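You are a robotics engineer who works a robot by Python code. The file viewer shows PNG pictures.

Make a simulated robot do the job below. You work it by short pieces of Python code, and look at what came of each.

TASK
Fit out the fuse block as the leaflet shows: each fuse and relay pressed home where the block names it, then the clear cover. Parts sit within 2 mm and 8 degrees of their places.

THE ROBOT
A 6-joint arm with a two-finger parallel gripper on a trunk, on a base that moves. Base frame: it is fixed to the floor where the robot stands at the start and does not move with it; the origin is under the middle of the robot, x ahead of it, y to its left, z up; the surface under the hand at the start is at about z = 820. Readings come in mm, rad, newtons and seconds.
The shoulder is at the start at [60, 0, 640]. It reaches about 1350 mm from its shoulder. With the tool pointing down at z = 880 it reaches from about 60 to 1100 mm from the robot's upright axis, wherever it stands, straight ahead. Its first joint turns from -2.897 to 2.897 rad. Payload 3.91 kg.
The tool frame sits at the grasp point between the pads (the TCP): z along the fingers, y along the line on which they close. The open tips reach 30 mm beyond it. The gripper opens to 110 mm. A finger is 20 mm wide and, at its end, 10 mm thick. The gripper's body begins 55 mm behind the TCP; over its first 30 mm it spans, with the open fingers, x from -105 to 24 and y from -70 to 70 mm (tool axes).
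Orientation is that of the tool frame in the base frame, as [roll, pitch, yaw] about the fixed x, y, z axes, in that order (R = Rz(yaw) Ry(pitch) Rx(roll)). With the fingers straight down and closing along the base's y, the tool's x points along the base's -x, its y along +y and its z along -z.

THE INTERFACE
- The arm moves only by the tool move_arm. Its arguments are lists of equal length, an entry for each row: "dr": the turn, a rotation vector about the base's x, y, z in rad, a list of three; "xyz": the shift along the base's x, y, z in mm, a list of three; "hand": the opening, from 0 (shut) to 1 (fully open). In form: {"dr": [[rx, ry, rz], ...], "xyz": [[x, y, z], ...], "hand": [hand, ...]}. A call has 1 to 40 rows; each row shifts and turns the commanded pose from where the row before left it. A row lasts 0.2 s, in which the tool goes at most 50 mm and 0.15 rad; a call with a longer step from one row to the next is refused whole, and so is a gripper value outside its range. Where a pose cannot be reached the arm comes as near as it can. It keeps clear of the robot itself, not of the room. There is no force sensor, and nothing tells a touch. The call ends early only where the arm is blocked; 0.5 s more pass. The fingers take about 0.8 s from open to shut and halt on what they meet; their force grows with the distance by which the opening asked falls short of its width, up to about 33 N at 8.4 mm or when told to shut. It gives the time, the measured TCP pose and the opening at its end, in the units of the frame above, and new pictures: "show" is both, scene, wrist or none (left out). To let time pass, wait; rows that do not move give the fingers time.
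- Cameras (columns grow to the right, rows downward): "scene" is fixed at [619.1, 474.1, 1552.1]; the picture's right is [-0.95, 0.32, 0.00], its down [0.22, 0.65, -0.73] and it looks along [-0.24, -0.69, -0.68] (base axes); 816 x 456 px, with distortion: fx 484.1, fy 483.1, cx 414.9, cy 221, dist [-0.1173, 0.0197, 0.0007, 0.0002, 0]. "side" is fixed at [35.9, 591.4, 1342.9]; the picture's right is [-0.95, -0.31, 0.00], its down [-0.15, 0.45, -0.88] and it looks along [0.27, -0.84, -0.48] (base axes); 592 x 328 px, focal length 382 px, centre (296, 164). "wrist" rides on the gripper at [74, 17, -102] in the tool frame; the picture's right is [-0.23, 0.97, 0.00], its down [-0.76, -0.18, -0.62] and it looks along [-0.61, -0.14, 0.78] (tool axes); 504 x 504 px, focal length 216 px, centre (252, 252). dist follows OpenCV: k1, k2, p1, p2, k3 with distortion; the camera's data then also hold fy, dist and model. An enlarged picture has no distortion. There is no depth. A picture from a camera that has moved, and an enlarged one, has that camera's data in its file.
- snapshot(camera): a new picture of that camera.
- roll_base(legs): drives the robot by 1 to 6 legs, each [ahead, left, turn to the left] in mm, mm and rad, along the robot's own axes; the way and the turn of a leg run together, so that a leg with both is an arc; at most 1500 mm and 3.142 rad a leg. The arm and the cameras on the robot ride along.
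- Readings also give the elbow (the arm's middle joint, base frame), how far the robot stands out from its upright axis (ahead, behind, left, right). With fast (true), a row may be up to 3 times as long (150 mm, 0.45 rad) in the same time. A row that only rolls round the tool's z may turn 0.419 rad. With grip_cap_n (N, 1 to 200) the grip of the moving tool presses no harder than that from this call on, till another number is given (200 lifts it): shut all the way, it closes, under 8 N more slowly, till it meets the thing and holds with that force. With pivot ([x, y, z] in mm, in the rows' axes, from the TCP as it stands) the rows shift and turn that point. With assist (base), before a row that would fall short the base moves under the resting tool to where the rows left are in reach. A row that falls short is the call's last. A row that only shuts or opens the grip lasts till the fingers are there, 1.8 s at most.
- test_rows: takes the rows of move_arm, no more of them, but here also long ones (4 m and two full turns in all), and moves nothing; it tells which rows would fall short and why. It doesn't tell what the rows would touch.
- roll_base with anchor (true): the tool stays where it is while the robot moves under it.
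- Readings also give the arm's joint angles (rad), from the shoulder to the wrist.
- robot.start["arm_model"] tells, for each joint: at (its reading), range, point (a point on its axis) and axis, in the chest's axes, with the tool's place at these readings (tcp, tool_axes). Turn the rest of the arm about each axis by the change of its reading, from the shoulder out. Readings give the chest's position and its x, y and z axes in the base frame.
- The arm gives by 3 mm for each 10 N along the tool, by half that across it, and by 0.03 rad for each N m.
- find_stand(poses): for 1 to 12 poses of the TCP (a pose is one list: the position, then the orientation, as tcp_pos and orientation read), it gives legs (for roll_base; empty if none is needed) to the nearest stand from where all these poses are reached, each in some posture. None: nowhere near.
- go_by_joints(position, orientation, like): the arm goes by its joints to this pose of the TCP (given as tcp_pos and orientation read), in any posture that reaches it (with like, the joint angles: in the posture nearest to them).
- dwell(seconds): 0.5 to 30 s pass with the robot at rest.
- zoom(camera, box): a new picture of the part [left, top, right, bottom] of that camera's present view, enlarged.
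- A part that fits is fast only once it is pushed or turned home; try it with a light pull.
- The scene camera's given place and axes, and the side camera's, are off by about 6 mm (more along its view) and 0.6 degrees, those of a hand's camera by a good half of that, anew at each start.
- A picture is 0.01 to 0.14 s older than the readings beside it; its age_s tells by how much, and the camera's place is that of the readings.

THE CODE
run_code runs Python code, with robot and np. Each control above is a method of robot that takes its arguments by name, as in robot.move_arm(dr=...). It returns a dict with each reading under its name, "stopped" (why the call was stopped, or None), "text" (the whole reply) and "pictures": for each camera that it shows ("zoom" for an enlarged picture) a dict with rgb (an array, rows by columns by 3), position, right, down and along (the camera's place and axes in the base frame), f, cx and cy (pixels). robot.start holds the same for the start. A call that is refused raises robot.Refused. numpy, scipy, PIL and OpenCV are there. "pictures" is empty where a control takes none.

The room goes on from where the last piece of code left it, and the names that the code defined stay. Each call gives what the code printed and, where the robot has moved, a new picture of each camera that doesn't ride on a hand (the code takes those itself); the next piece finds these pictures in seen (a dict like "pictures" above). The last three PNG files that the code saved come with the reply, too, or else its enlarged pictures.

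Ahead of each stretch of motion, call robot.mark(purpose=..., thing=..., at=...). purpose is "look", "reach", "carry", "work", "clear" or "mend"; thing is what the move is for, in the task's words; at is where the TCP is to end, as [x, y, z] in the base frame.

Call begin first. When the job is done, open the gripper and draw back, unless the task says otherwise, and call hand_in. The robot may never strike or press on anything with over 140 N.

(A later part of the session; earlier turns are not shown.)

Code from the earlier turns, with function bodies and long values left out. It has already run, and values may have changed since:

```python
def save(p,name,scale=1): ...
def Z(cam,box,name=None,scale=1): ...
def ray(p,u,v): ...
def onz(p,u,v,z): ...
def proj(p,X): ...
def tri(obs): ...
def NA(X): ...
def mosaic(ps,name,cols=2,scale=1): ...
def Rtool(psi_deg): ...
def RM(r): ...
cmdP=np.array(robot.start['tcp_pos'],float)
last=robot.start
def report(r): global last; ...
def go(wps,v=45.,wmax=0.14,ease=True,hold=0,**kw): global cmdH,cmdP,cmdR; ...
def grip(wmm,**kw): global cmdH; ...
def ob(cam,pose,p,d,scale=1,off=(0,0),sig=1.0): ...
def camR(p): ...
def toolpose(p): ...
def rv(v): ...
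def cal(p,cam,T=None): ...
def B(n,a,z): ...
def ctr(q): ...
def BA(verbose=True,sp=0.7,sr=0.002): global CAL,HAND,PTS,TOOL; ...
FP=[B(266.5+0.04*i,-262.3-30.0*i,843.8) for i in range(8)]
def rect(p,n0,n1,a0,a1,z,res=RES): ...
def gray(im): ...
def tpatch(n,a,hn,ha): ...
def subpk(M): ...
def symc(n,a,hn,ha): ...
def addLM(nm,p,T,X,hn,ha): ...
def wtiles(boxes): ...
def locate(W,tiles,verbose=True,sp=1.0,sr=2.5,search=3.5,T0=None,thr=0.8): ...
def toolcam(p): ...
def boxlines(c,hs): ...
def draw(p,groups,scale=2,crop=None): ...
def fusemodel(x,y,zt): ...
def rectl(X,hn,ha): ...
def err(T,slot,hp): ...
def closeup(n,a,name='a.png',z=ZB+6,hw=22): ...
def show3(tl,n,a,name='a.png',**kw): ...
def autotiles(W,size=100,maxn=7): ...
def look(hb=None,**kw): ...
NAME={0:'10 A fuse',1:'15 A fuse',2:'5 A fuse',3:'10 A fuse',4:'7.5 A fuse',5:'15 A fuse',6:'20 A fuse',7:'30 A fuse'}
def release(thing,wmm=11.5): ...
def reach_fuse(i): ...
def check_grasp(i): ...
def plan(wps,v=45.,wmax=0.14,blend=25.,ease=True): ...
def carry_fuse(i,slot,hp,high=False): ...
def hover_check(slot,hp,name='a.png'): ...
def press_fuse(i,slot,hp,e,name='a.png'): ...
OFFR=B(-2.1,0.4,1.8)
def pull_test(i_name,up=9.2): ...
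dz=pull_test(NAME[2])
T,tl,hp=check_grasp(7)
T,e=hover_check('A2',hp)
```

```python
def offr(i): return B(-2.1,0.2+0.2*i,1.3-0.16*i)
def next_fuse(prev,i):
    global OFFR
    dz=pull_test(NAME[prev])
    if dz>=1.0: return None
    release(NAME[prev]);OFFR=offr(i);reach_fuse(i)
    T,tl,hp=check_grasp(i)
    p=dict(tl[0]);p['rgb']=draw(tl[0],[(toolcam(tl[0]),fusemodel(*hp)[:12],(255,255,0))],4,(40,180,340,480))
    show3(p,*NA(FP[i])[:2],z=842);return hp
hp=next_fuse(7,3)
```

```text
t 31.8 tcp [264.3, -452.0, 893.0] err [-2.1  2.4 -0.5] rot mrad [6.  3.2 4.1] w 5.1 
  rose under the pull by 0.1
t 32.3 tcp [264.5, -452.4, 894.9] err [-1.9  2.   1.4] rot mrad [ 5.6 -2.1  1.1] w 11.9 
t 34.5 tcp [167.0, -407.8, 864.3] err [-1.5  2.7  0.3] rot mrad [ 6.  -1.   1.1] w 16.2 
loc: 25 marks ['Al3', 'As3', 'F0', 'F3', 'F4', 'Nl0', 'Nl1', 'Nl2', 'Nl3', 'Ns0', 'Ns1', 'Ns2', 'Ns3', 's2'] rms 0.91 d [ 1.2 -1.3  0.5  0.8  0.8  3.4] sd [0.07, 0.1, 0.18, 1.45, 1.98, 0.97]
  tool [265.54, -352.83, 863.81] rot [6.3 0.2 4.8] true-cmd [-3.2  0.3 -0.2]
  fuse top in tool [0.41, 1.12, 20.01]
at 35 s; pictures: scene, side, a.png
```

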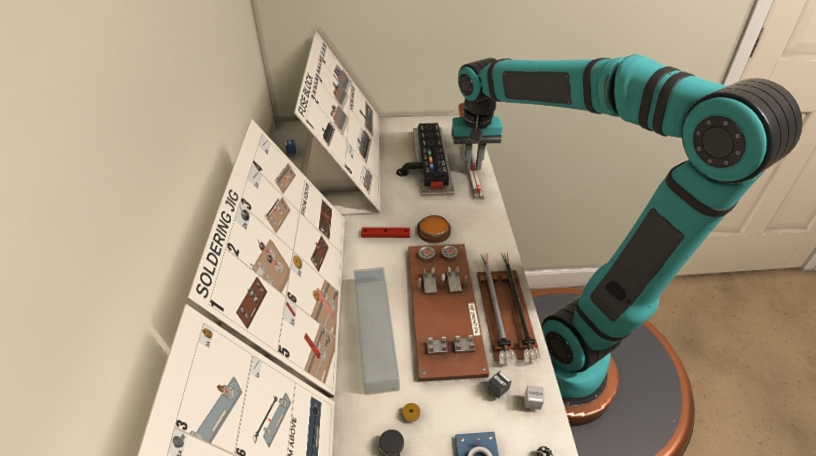

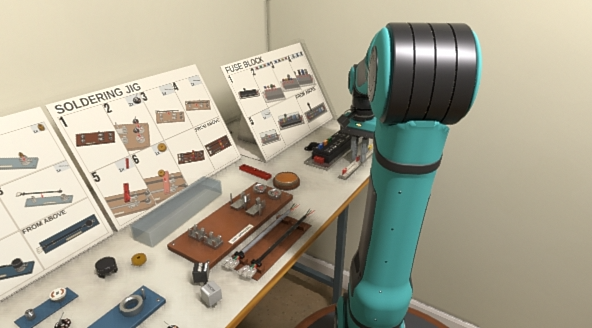

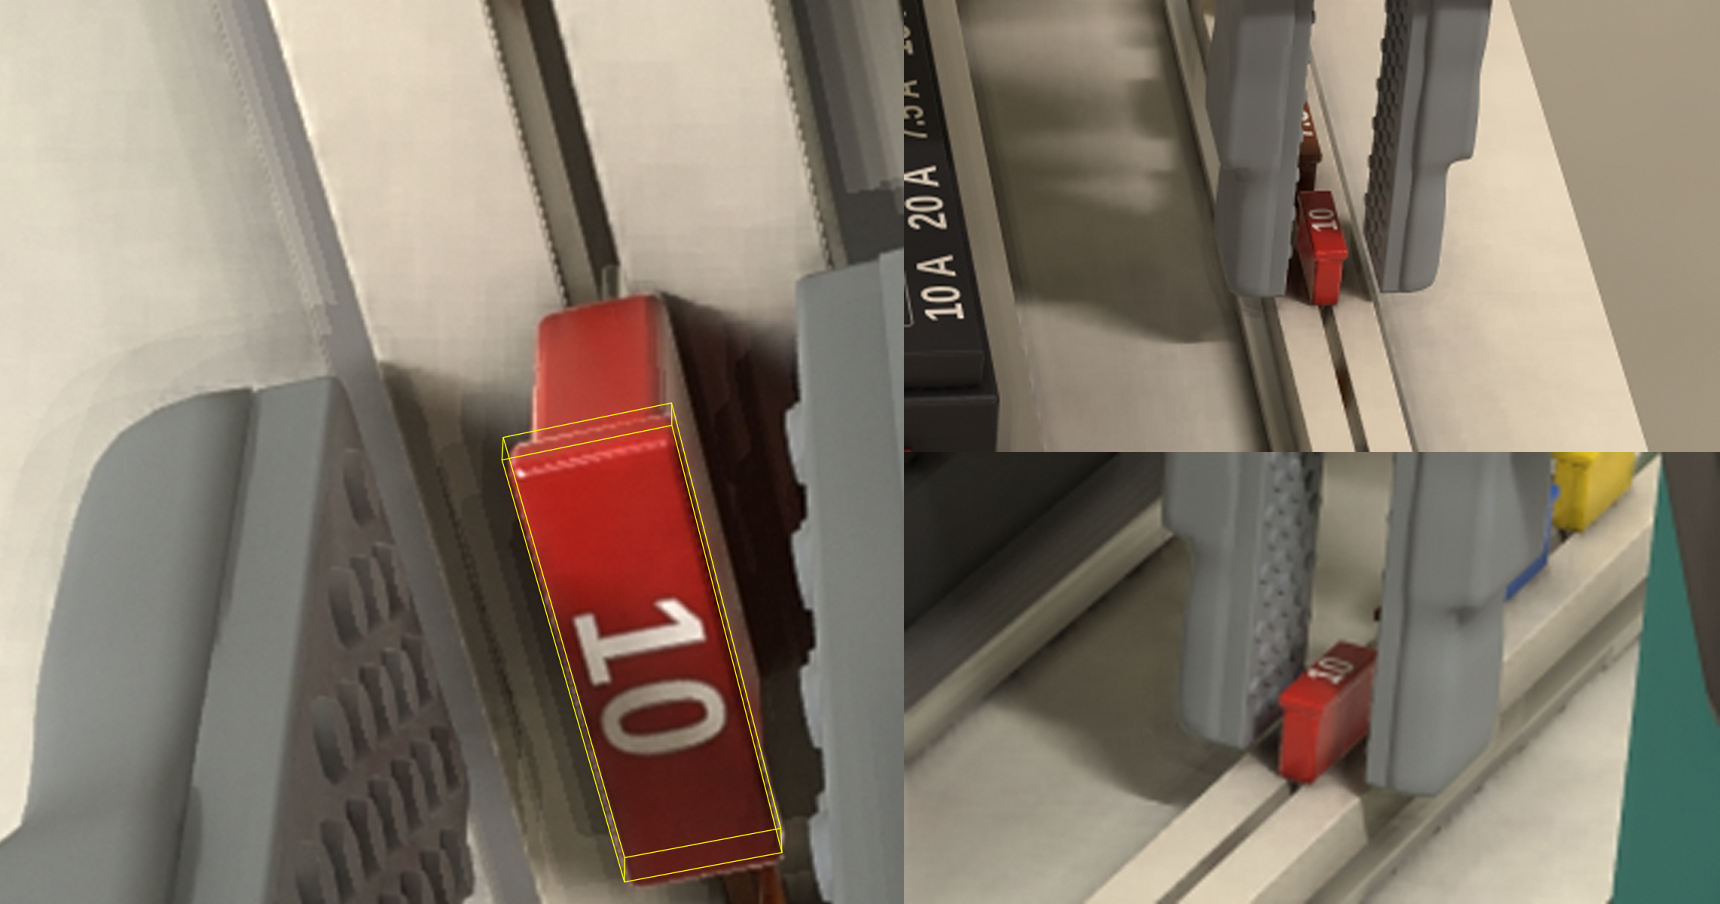

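```python
def take(i,slot):
    grip(0)
    T,tl,hp=check_grasp(i);hp[1]=0.15;hp[0]-=0.3
    carry_fuse(i,slot,hp)
    T,e=hover_check(slot,hp);return hp,T,e
OFFB=B(-2.5,1.1,0.7)
hp,T,e=take(3,'A3')
```

```text
t 35.1 tcp [167.2, -407.9, 864.4] err [-1.3  2.6  0.4] rot mrad [-2.5  2.3  5.1] w 4.8 
loc: 23 marks ['Al3', 'As3', 'F0', 'Nl0', 'Nl1', 'Nl2', 'Nl3', 'Ns0', 'Ns1', 'Ns2', 'Ns3', 's2'] rms 0.94 d [ 0.4  0.4 -0.3  0.  -0.4  2. ] sd [0.07, 0.1, 0.21, 1.41, 2.08, 0.96]
  tool [265.79, -352.87, 863.91] rot [-1.3  3.8  5. ] true-cmd [-2.9  0.2 -0.1]
  fuse top in tool [0.61, 0.9, 20.1]
t 37.4 tcp [256.1, -478.6, 901.0] err [-3.4  2.5 -0. ] rot mrad [-2.5  2.3  5.1] w 4.8 
loc: 31 marks ['Al0', 'Al1', 'Al2', 'Al3', 'F4', 'F5', 'F6', 'Nl0', 'Nl1', 'Nl2', 'Nl3', 'Ns0', 'Ns1', 'Ns2', 'Ns3'] rms 1.02 d [ 0.7  0.2 -0.2  0.8 -1.8  3.7] sd [0.11, 0.1, 0.16, 2.16, 2.35, 0.76]
  tool [372.56, -397.59, 901.81] rot [-0.7  0.6  4.5] true-cmd [-2.2  0.3  0.8]
  slot - tip (n,a,z): [-0.25, 0.85, -3.11]
at 37 s; pictures: scene, side, a.png
```

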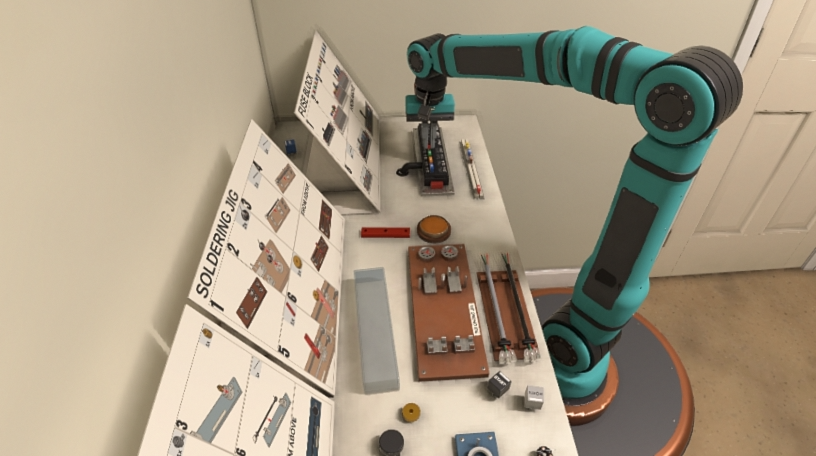

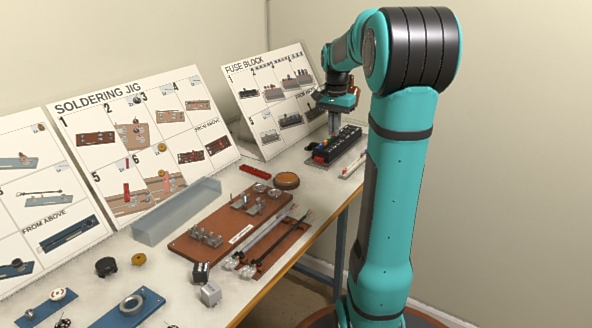

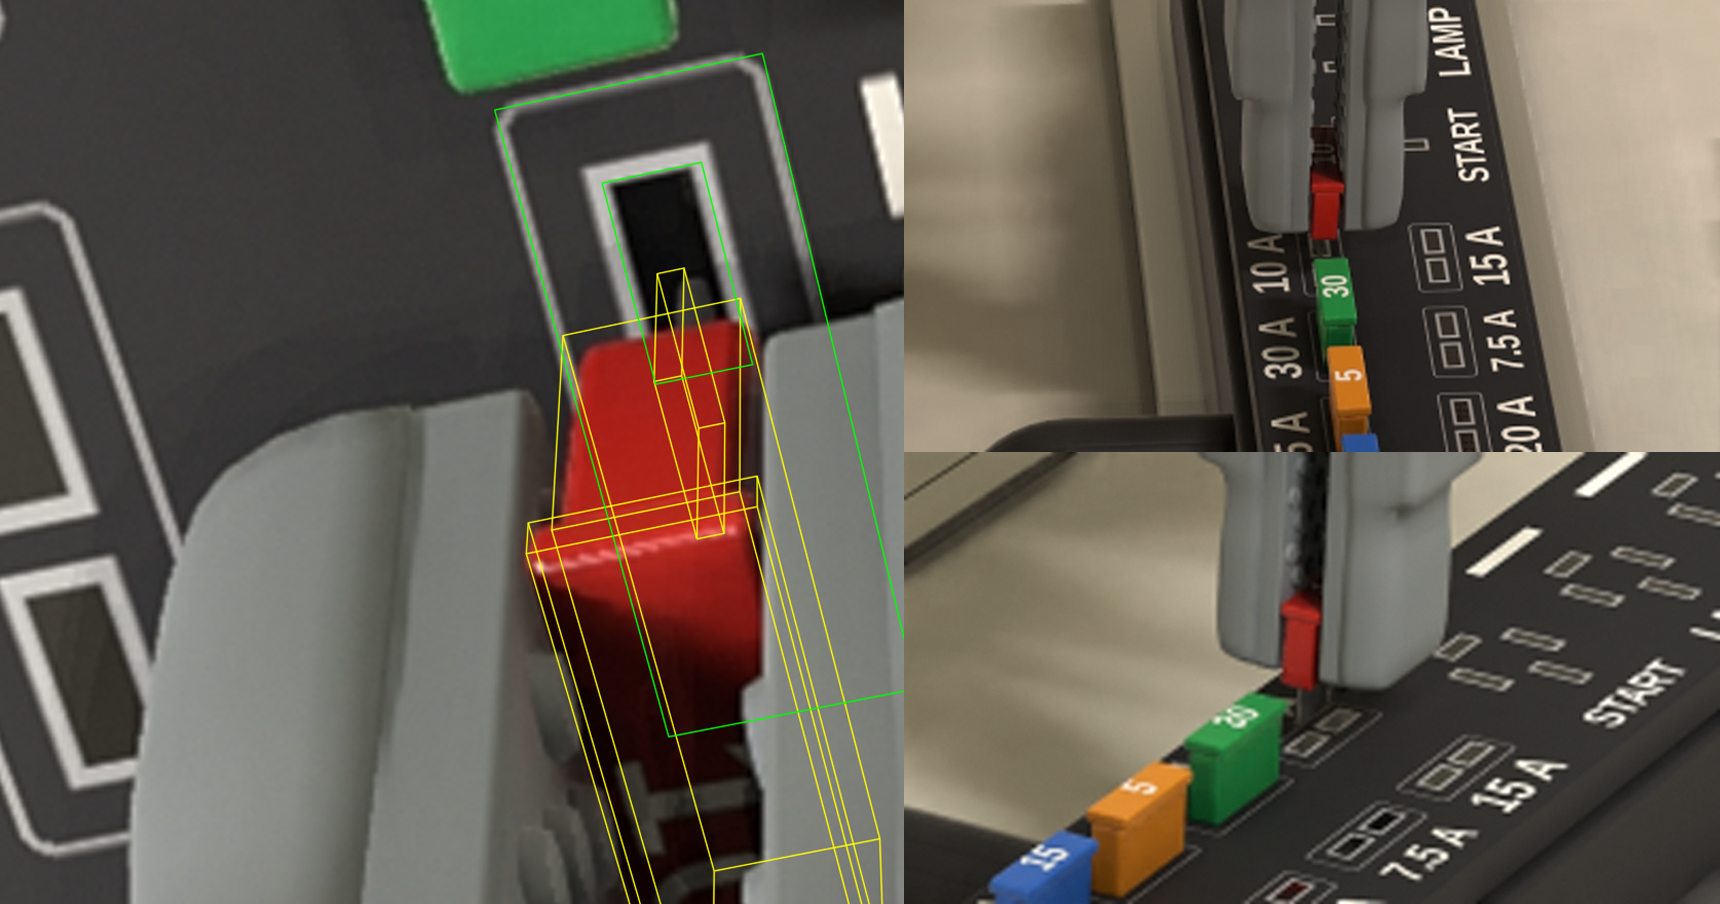

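```python
e[0]=-0.7;e[1]=0.8
T,e2=press_fuse(3,'A3',hp,e)
```

```text
t 39.2 tcp [257.5, -477.6, 891.1] err [-1.5  2.5  7.9] rot mrad [-7.2  0.3  4.1] w 4.7 
loc: 30 marks ['Al0', 'Al1', 'Al2', 'F4', 'F5', 'F6', 'Nl0', 'Nl1', 'Nl2', 'Nl3', 'Ns0', 'Ns1', 'Ns2', 'Ns3'] rms 0.99 d [ 0.3 -0.9  0.6  0.6 -2.1  1.1] sd [0.08, 0.08, 0.16, 2.09, 2.27, 0.73]
  tool [371.78, -395.97, 891.75] rot [-6.7 -3.9  4.2] true-cmd [-2.3  1.1  8.6]
  slot - tip (n,a,z): [0.34, -0.63, -0.34]
at 39 s; pictures: scene, side, a.png
```

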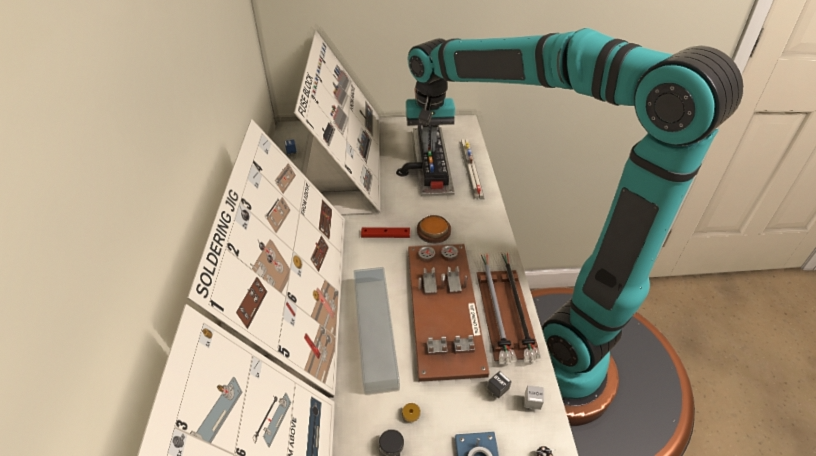

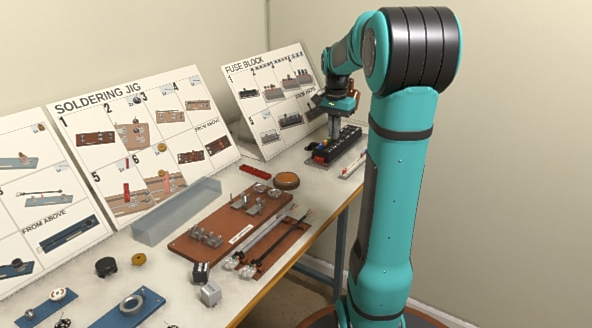

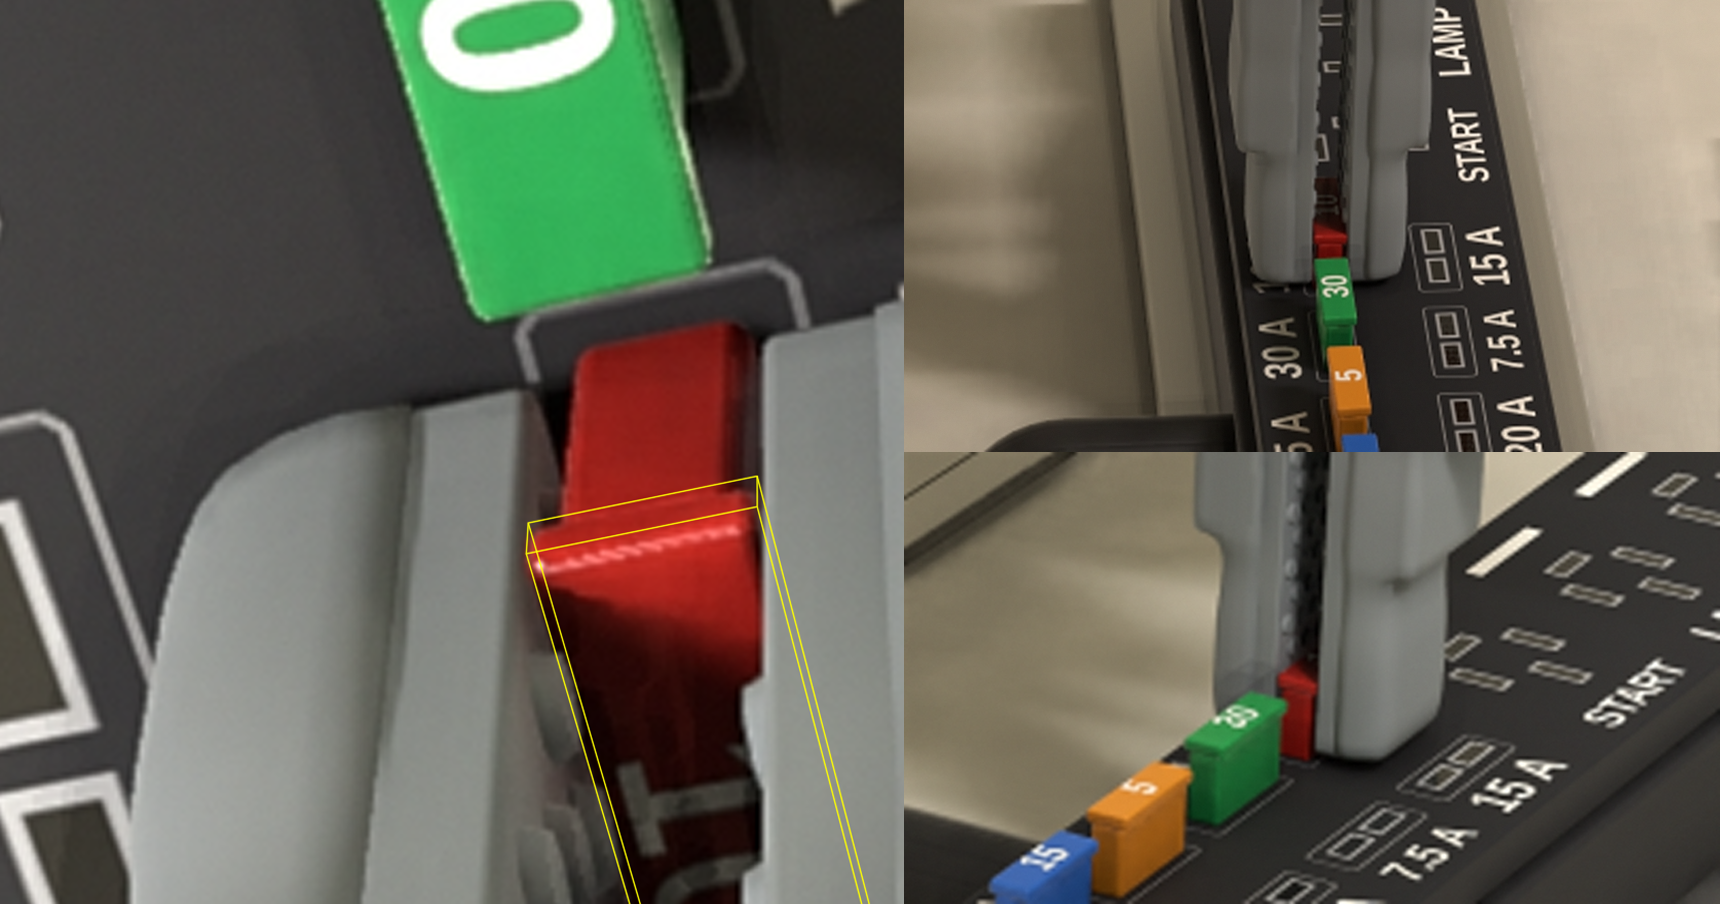

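```python
def offr(i): return B(-2.4,0.1+0.15*i,0.8-0.12*i)
hp=next_fuse(3,0)
```

```text
t 39.9 tcp [257.6, -477.9, 891.1] err [-1.4  2.2 -1.3] rot mrad [ 0.9 -0.7  3.1] w 4.7 
  rose under the pull by 0.0
t 40.5 tcp [255.1, -477.0, 893.6] err [-3.9  3.1  1.2] rot mrad [ 0.9 -0.7  3.1] w 11.8 
t 43.5 tcp [191.1, -321.1, 865.0] err [-1.   1.8  1. ] rot mrad [1.4 1.3 3.1] w 16.1 
loc: 5 marks ['Al0', 'F0', 's1', 's2'] rms 0.29 d [-0.1 -0.   0.2 -0.4 -0.5 -1.2] sd [0.18, 0.3, 0.33, 2.37, 2.22, 1.93]
  tool [267.09, -261.82, 864.42] rot [2.1 1.4 1.8] true-cmd [-1.8  0.6  0.4]
  fuse top in tool [-0.52, -0.56, 20.62]
at 43 s; pictures: scene, side, a.png
```

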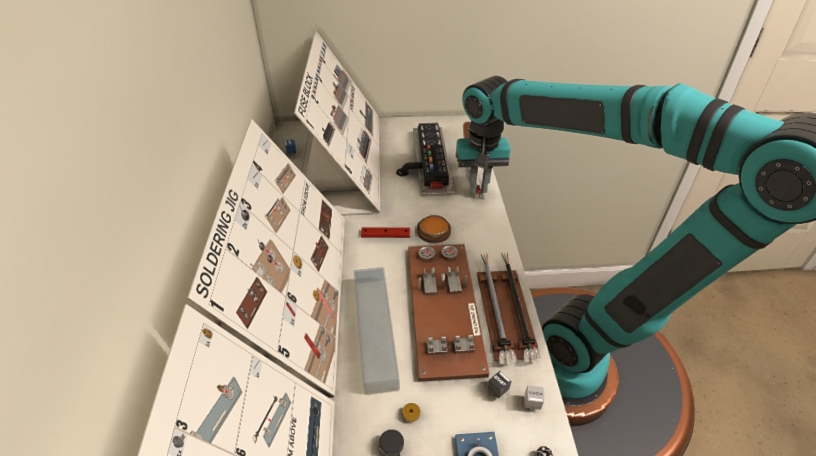

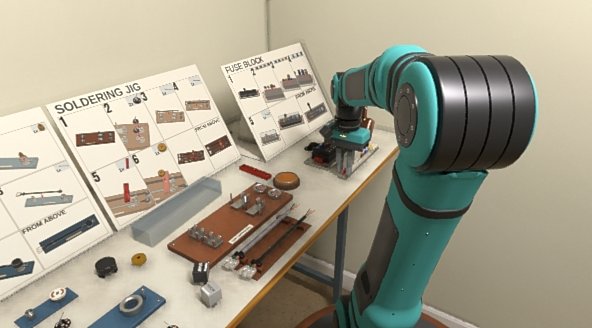

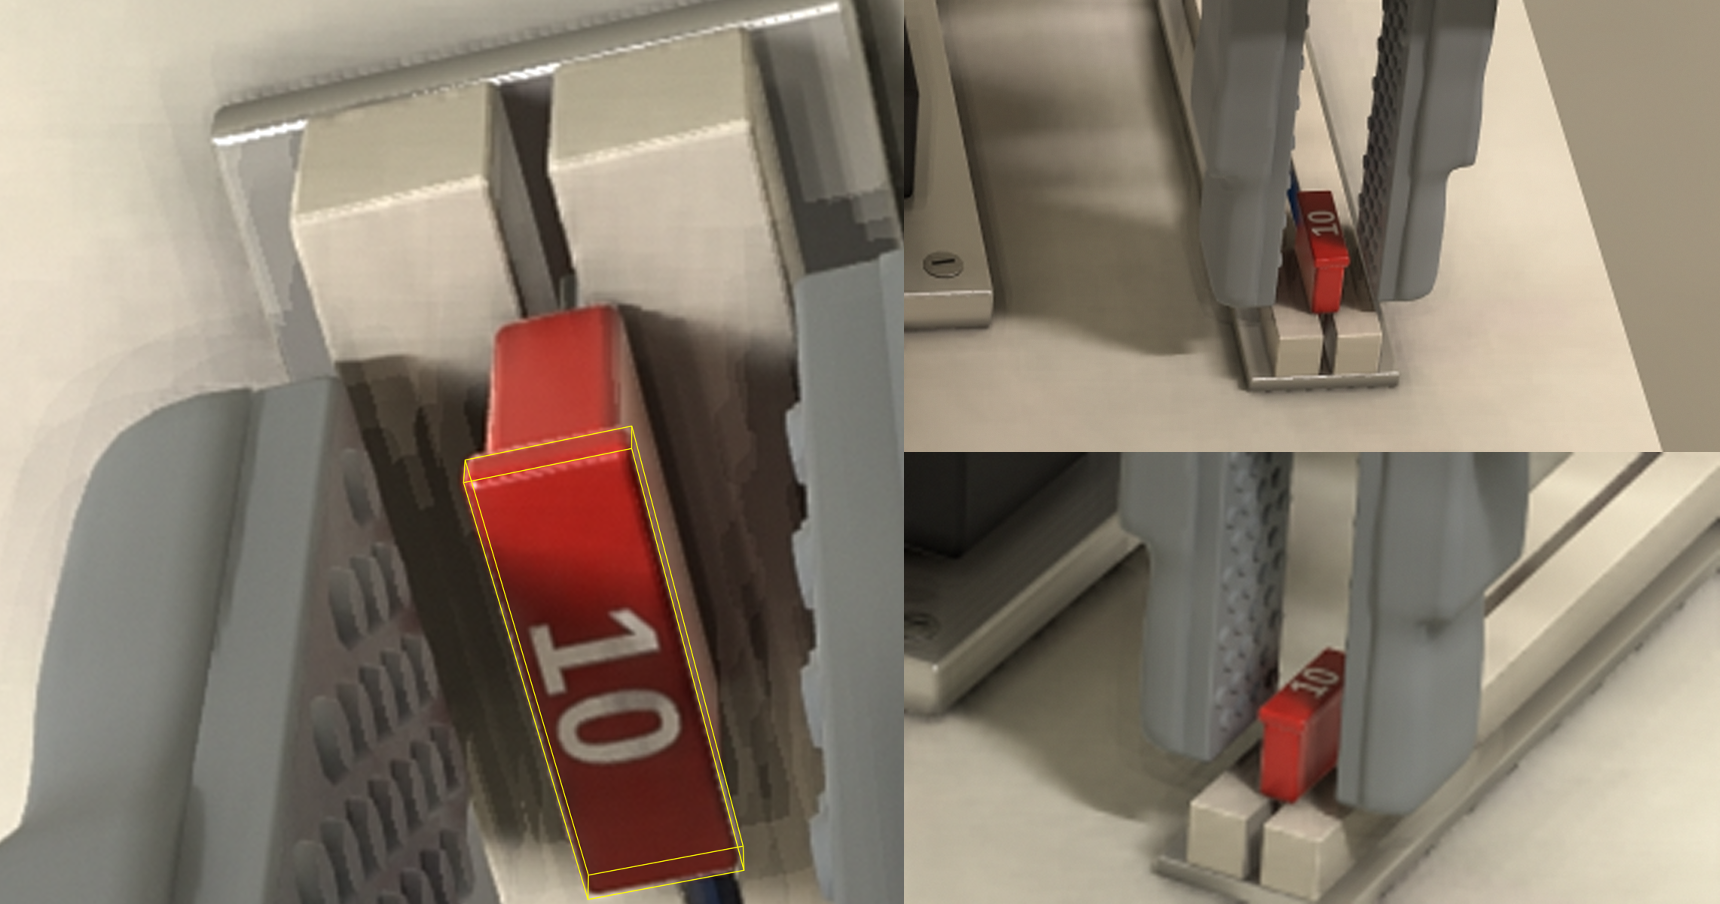

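```python
OFFB=B(-2.5,0.4,0.8)
hp,T,e=take(0,'N0')
```

```text
t 44.0 tcp [191.2, -322.7, 862.5] err [-0.9  0.2 -1.5] rot mrad [1.4 1.3 3.1] w 5.0 
loc: 6 marks ['Al0', 'Nl0', 'Ns0', 's1', 's2'] rms 0.42 d [ 0.3  1.   0.5  0.1 -1.2 -0.2] sd [0.18, 0.43, 0.4, 2.36, 2.23, 2.09]
  tool [266.88, -262.79, 864.72] rot [1.5 3.4 2.6] true-cmd [-2.  -0.4  0.7]
  fuse top in tool [0.47, -0.3, 20.92]
t 46.1 tcp [257.9, -395.7, 902.5] err [-2.1  0.8  0.8] rot mrad [1.4 1.3 3.1] w 5.0 
loc: 16 marks ['Al0', 'Al1', 'Al2', 'Al3', 'F4', 'F5', 'Nl0', 'Ns0'] rms 0.58 d [ 1.  -0.5 -0.4  0.6 -0.3  1.4] sd [0.09, 0.13, 0.26, 1.91, 1.69, 0.89]
  tool [351.06, -316.39, 902.24] rot [1.7 3.6 4. ] true-cmd [-2.4 -0.4  0.5]
  slot - tip (n,a,z): [0.1, 0.79, -2.72]
at 46 s; pictures: scene, side, a.png
```

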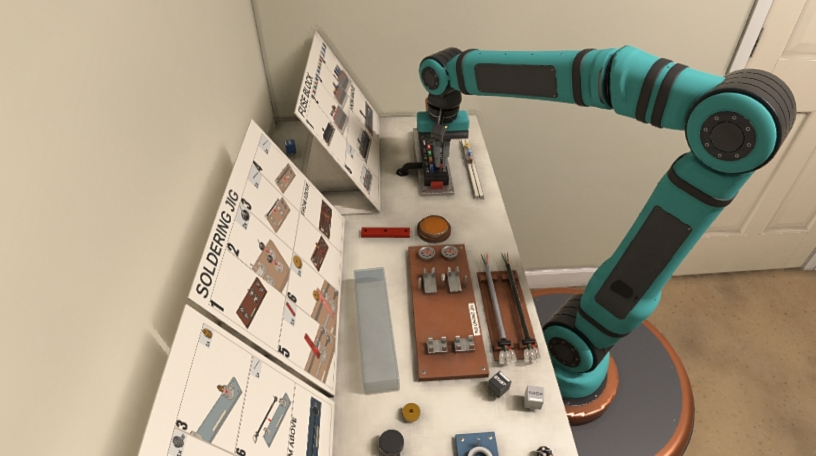

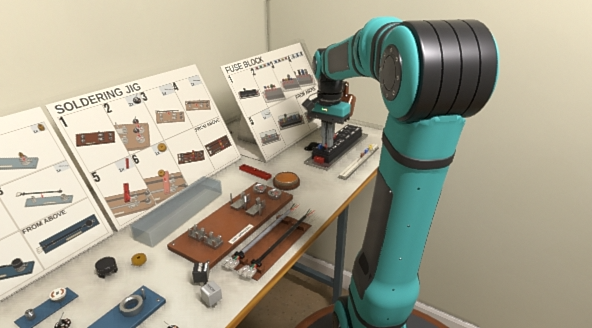

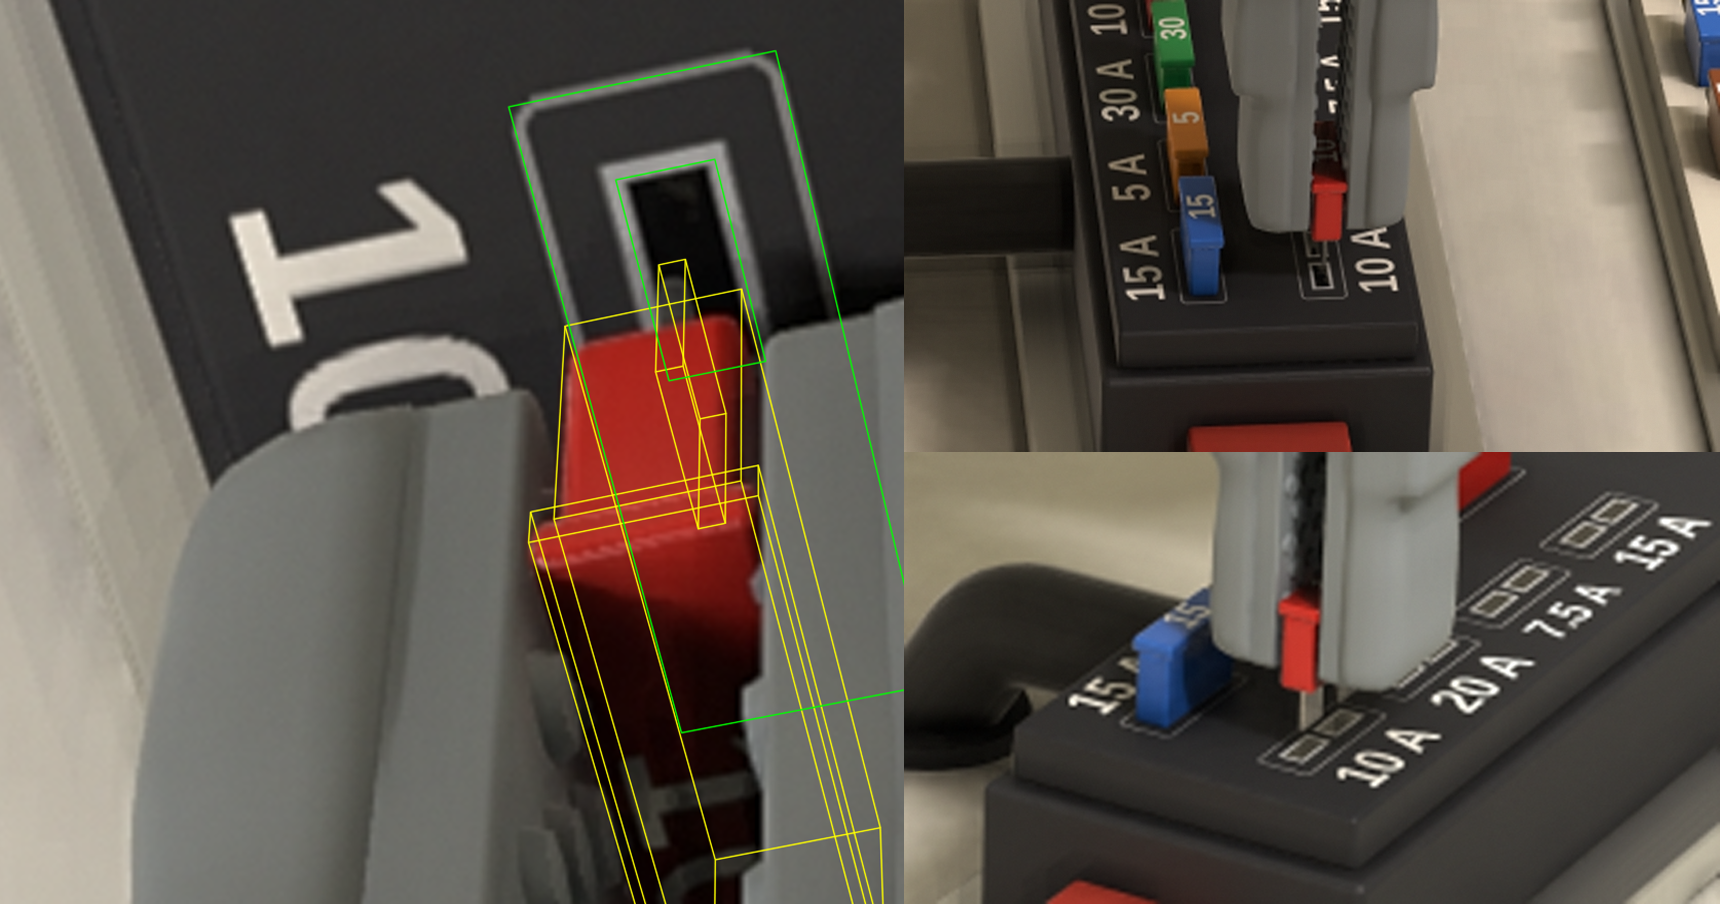

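```python
e[0]=-0.05;e[1]=0.85
T,e2=press_fuse(0,'N0',hp,e)
```

```text
t 47.8 tcp [257.6, -393.9, 892.4] err [-2.6  1.7  8.1] rot mrad [-2.1 -4.2  3.1] w 5.0 
loc: 12 marks ['Al0', 'Al1', 'Al2', 'Al3', 'F4', 's2'] rms 0.49 d [ 0.4  0.9  0.4 -0.8  0.3  3.1] sd [0.1, 0.18, 0.27, 2.08, 1.99, 1.3]
  tool [350.99, -315.12, 892.03] rot [-2.  -1.3  3.4] true-cmd [-2.5  0.   7.7]
  slot - tip (n,a,z): [-0.05, -0.41, 0.19]
at 48 s; pictures: scene, side, a.png
```

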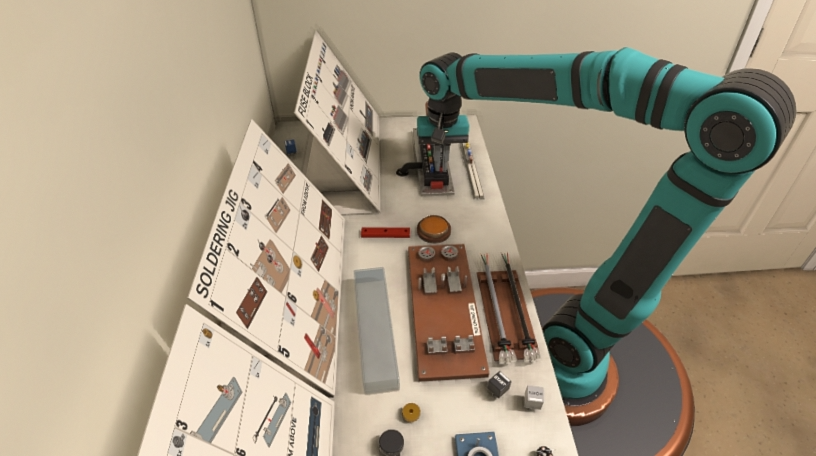

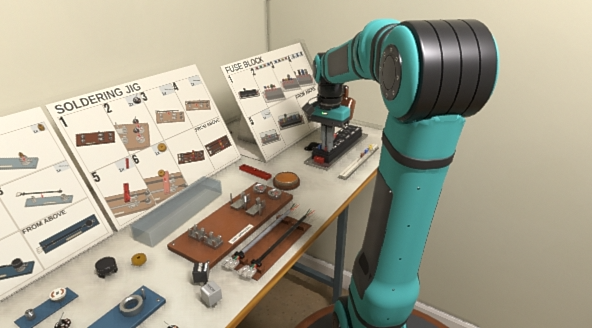

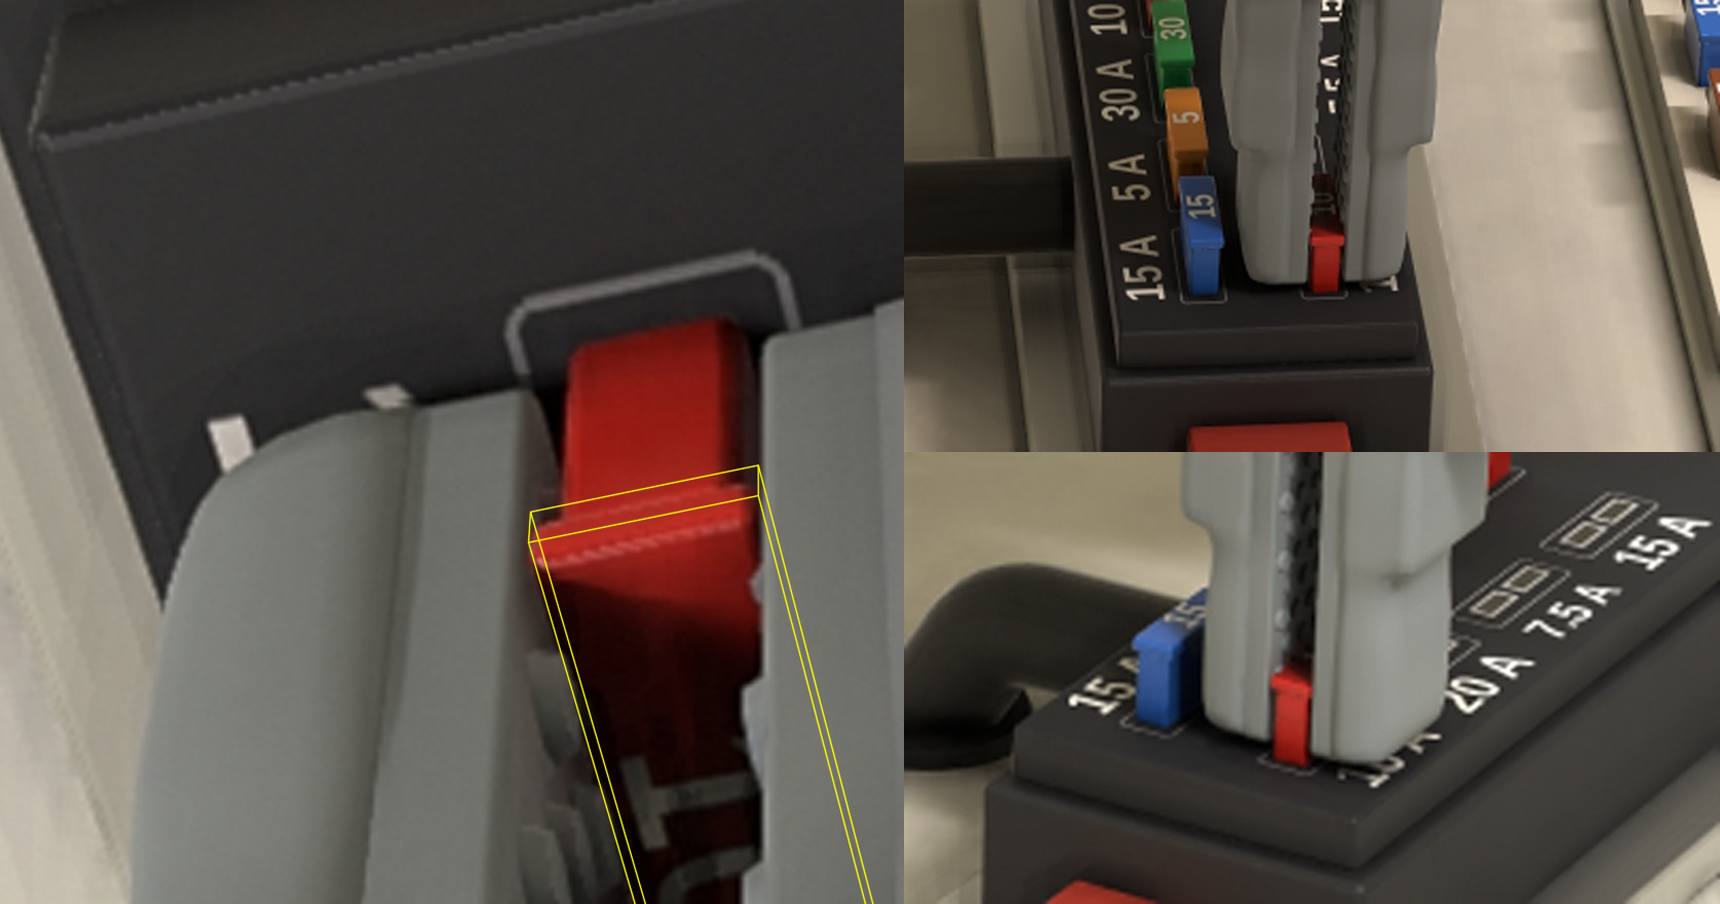

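```python
def release(thing,wmm=10.3):
    robot.mark(purpose='clear',thing=thing,at=(cmdP+[0,0,16]).tolist());return grip(wmm)
def offr(i): return B(-2.3,0.1+0.17*i,0.6-0.1*i)
hp=next_fuse(0,6)
```

```text
t 48.5 tcp [257.6, -393.9, 892.5] err [-2.6  1.7 -1. ] rot mrad [-1.8  1.1  2.1] w 5.0 
  rose under the pull by 0.1
t 49.0 tcp [258.0, -393.8, 894.0] err [-2.2  1.8  0.5] rot mrad [-1.8  1.1  2.1] w 9.9 
t 51.9 tcp [143.7, -496.5, 865.6] err [-1.8  1.3  0.8] rot mrad [0.7 2.5 2.1] w 16.1 
loc: 28 marks ['F4', 'F5', 'Lb', 'Lf', 'Ll', 'Ln', 'Lr', 'Ls', 'Nl2', 'Nl3', 'Ns2', 'Ns3', 'Sb', 'Sf', 'Sl', 'Sn', 'Sr', 'Ss'] rms 1.71 d [-1.1  0.  -1.  -2.4  1.3 -1.4] sd [0.08, 0.1, 0.22, 2.09, 2.28, 1.2]
  tool [266.41, -444.32, 865.55] rot [-0.8  3.3  1.4] true-cmd [-2.6 -0.9  0.7]
  fuse top in tool [2.05, 0.4, 21.74]
at 52 s; pictures: scene, side, a.png
```

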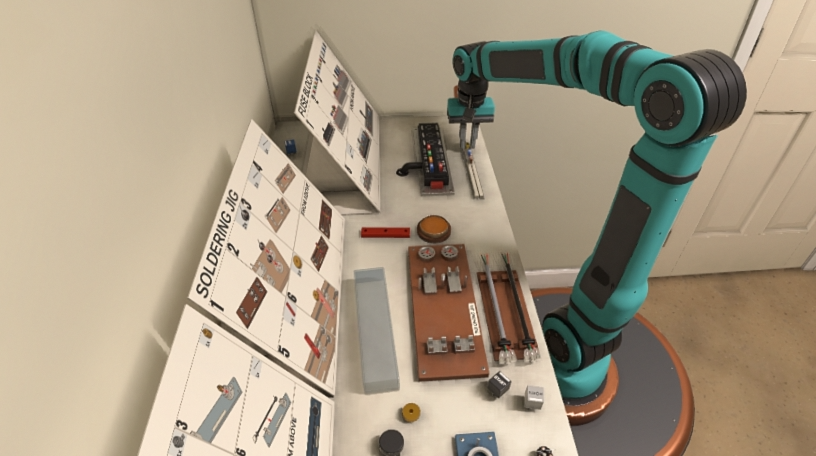

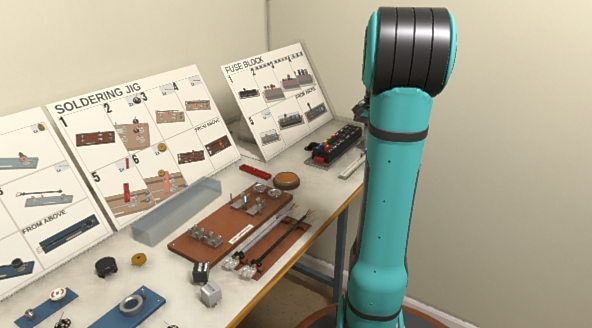

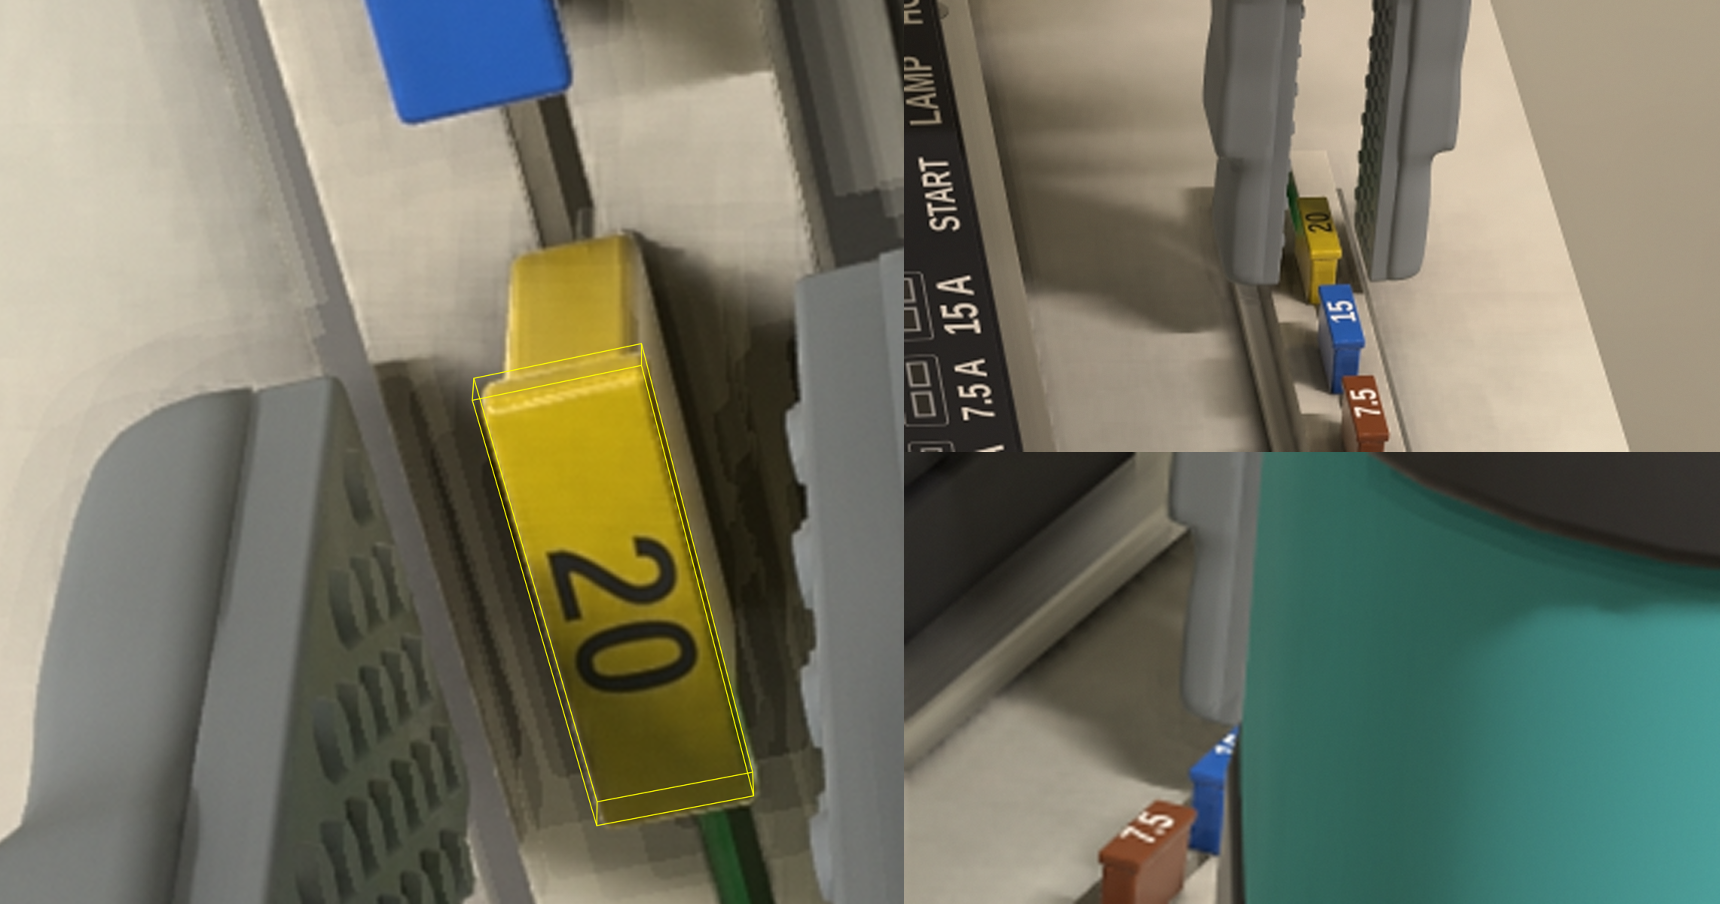

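```python
OFFB=B(-2.4,-0.1,0.6)
hp,T,e=take(6,'N1')
```

```text
t 52.5 tcp [142.6, -495.4, 865.3] err [-2.9  2.4  0.5] rot mrad [0.2 0.6 2.1] w 5.0 
loc: 29 marks ['F4', 'F5', 'Hb', 'Lb', 'Lf', 'Ll', 'Ln', 'Lr', 'Ls', 'Nl2', 'Nl3', 'Ns2', 'Ns3', 'Sb', 'Sf', 'Sl', 'Sn', 'Sr', 'Ss'] rms 1.67 d [-0.6  0.1  0.5 -2.1  0.9 -0.4] sd [0.07, 0.09, 0.2, 1.71, 2.13, 0.99]
  tool [266.38, -443.55, 865.27] rot [-2.2  2.2  0.9] true-cmd [-2.7 -0.1  0.5]
  fuse top in tool [1.31, 0.4, 21.46]
t 54.8 tcp [249.9, -420.8, 904.3] err [-2.9  2.4  1.8] rot mrad [0.7 2.5 4.1] w 5.0 
loc: 20 marks ['Al0', 'Al1', 'Al2', 'Al3', 'F4', 'F5', 'Nl0', 'Nl1', 'Ns1', 'Sb'] rms 0.66 d [ 0.3 -0.4  0.   0.4 -0.1  1. ] sd [0.09, 0.09, 0.18, 1.69, 1.95, 0.78]
  tool [351.07, -343.34, 903.41] rot [2.1 3.1 4.2] true-cmd [-2.4  0.3  0.9]
  slot - tip (n,a,z): [0.11, -0.42, -3.35]
at 55 s; pictures: scene, side, a.png
```

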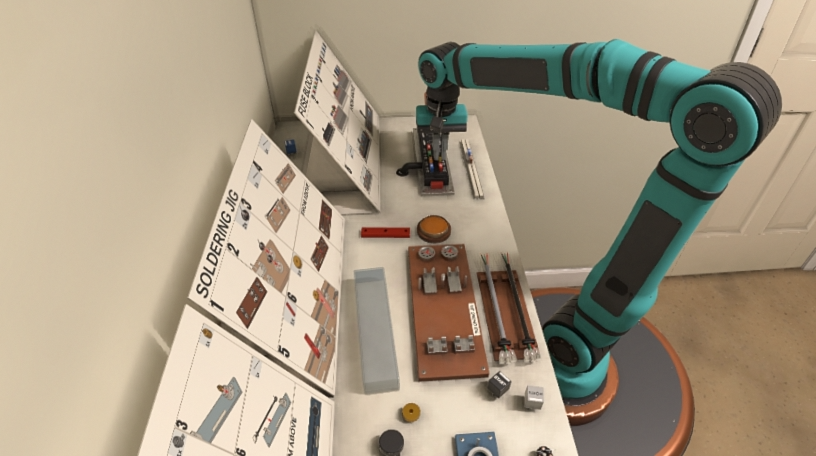

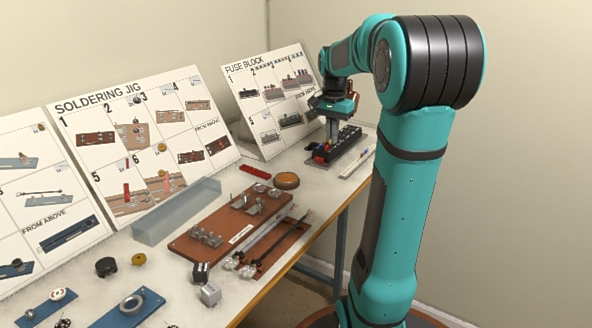

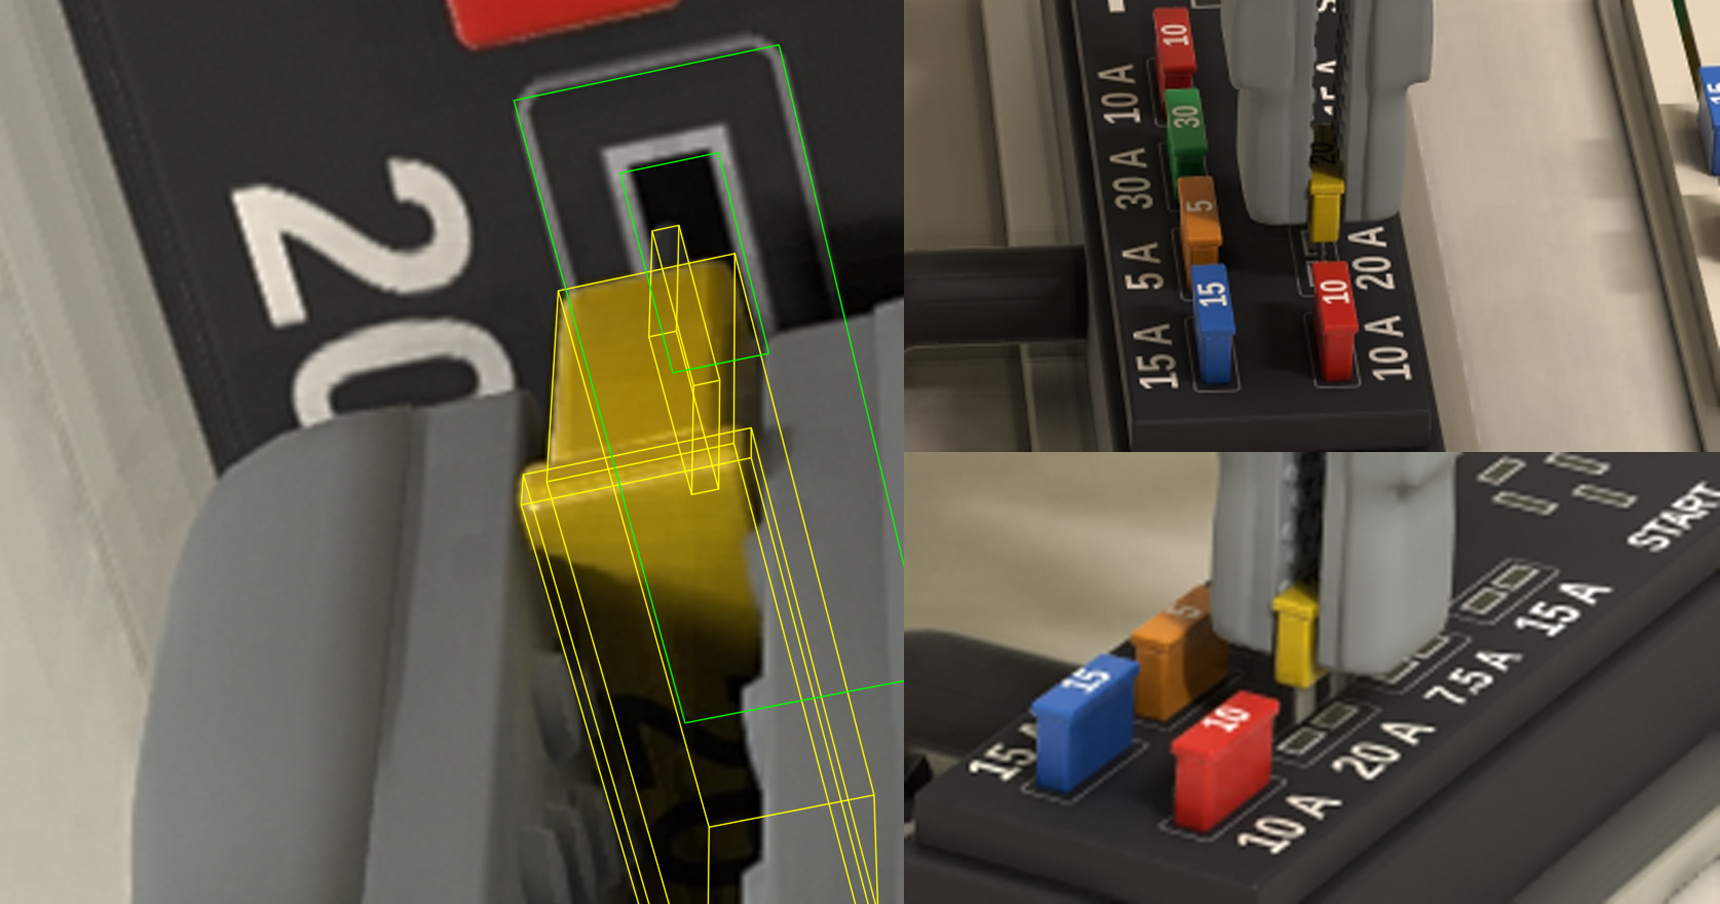

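```python
e[0]=0.05;e[1]=-0.55
T,e2=press_fuse(6,'N1',hp,e)
```

```text
t 56.5 tcp [251.2, -421.5, 893.1] err [-1.5  2.2  8.7] rot mrad [-1.2 -4.4  3.1] w 5.0 
loc: 17 marks ['Al0', 'Al1', 'Al2', 'Al3', 'F4', 'F5', 'Nl0'] rms 0.68 d [ 0.3 -1.   0.6 -0.6  0.1  1.5] sd [0.08, 0.1, 0.18, 1.96, 1.99, 0.9]
  tool [350.89, -343.46, 892.9] rot [-1.  -3.8  3.7] true-cmd [-2.6  0.7  8.5]
  slot - tip (n,a,z): [0.01, -0.25, -0.14]
at 57 s; pictures: scene, side, a.png
```

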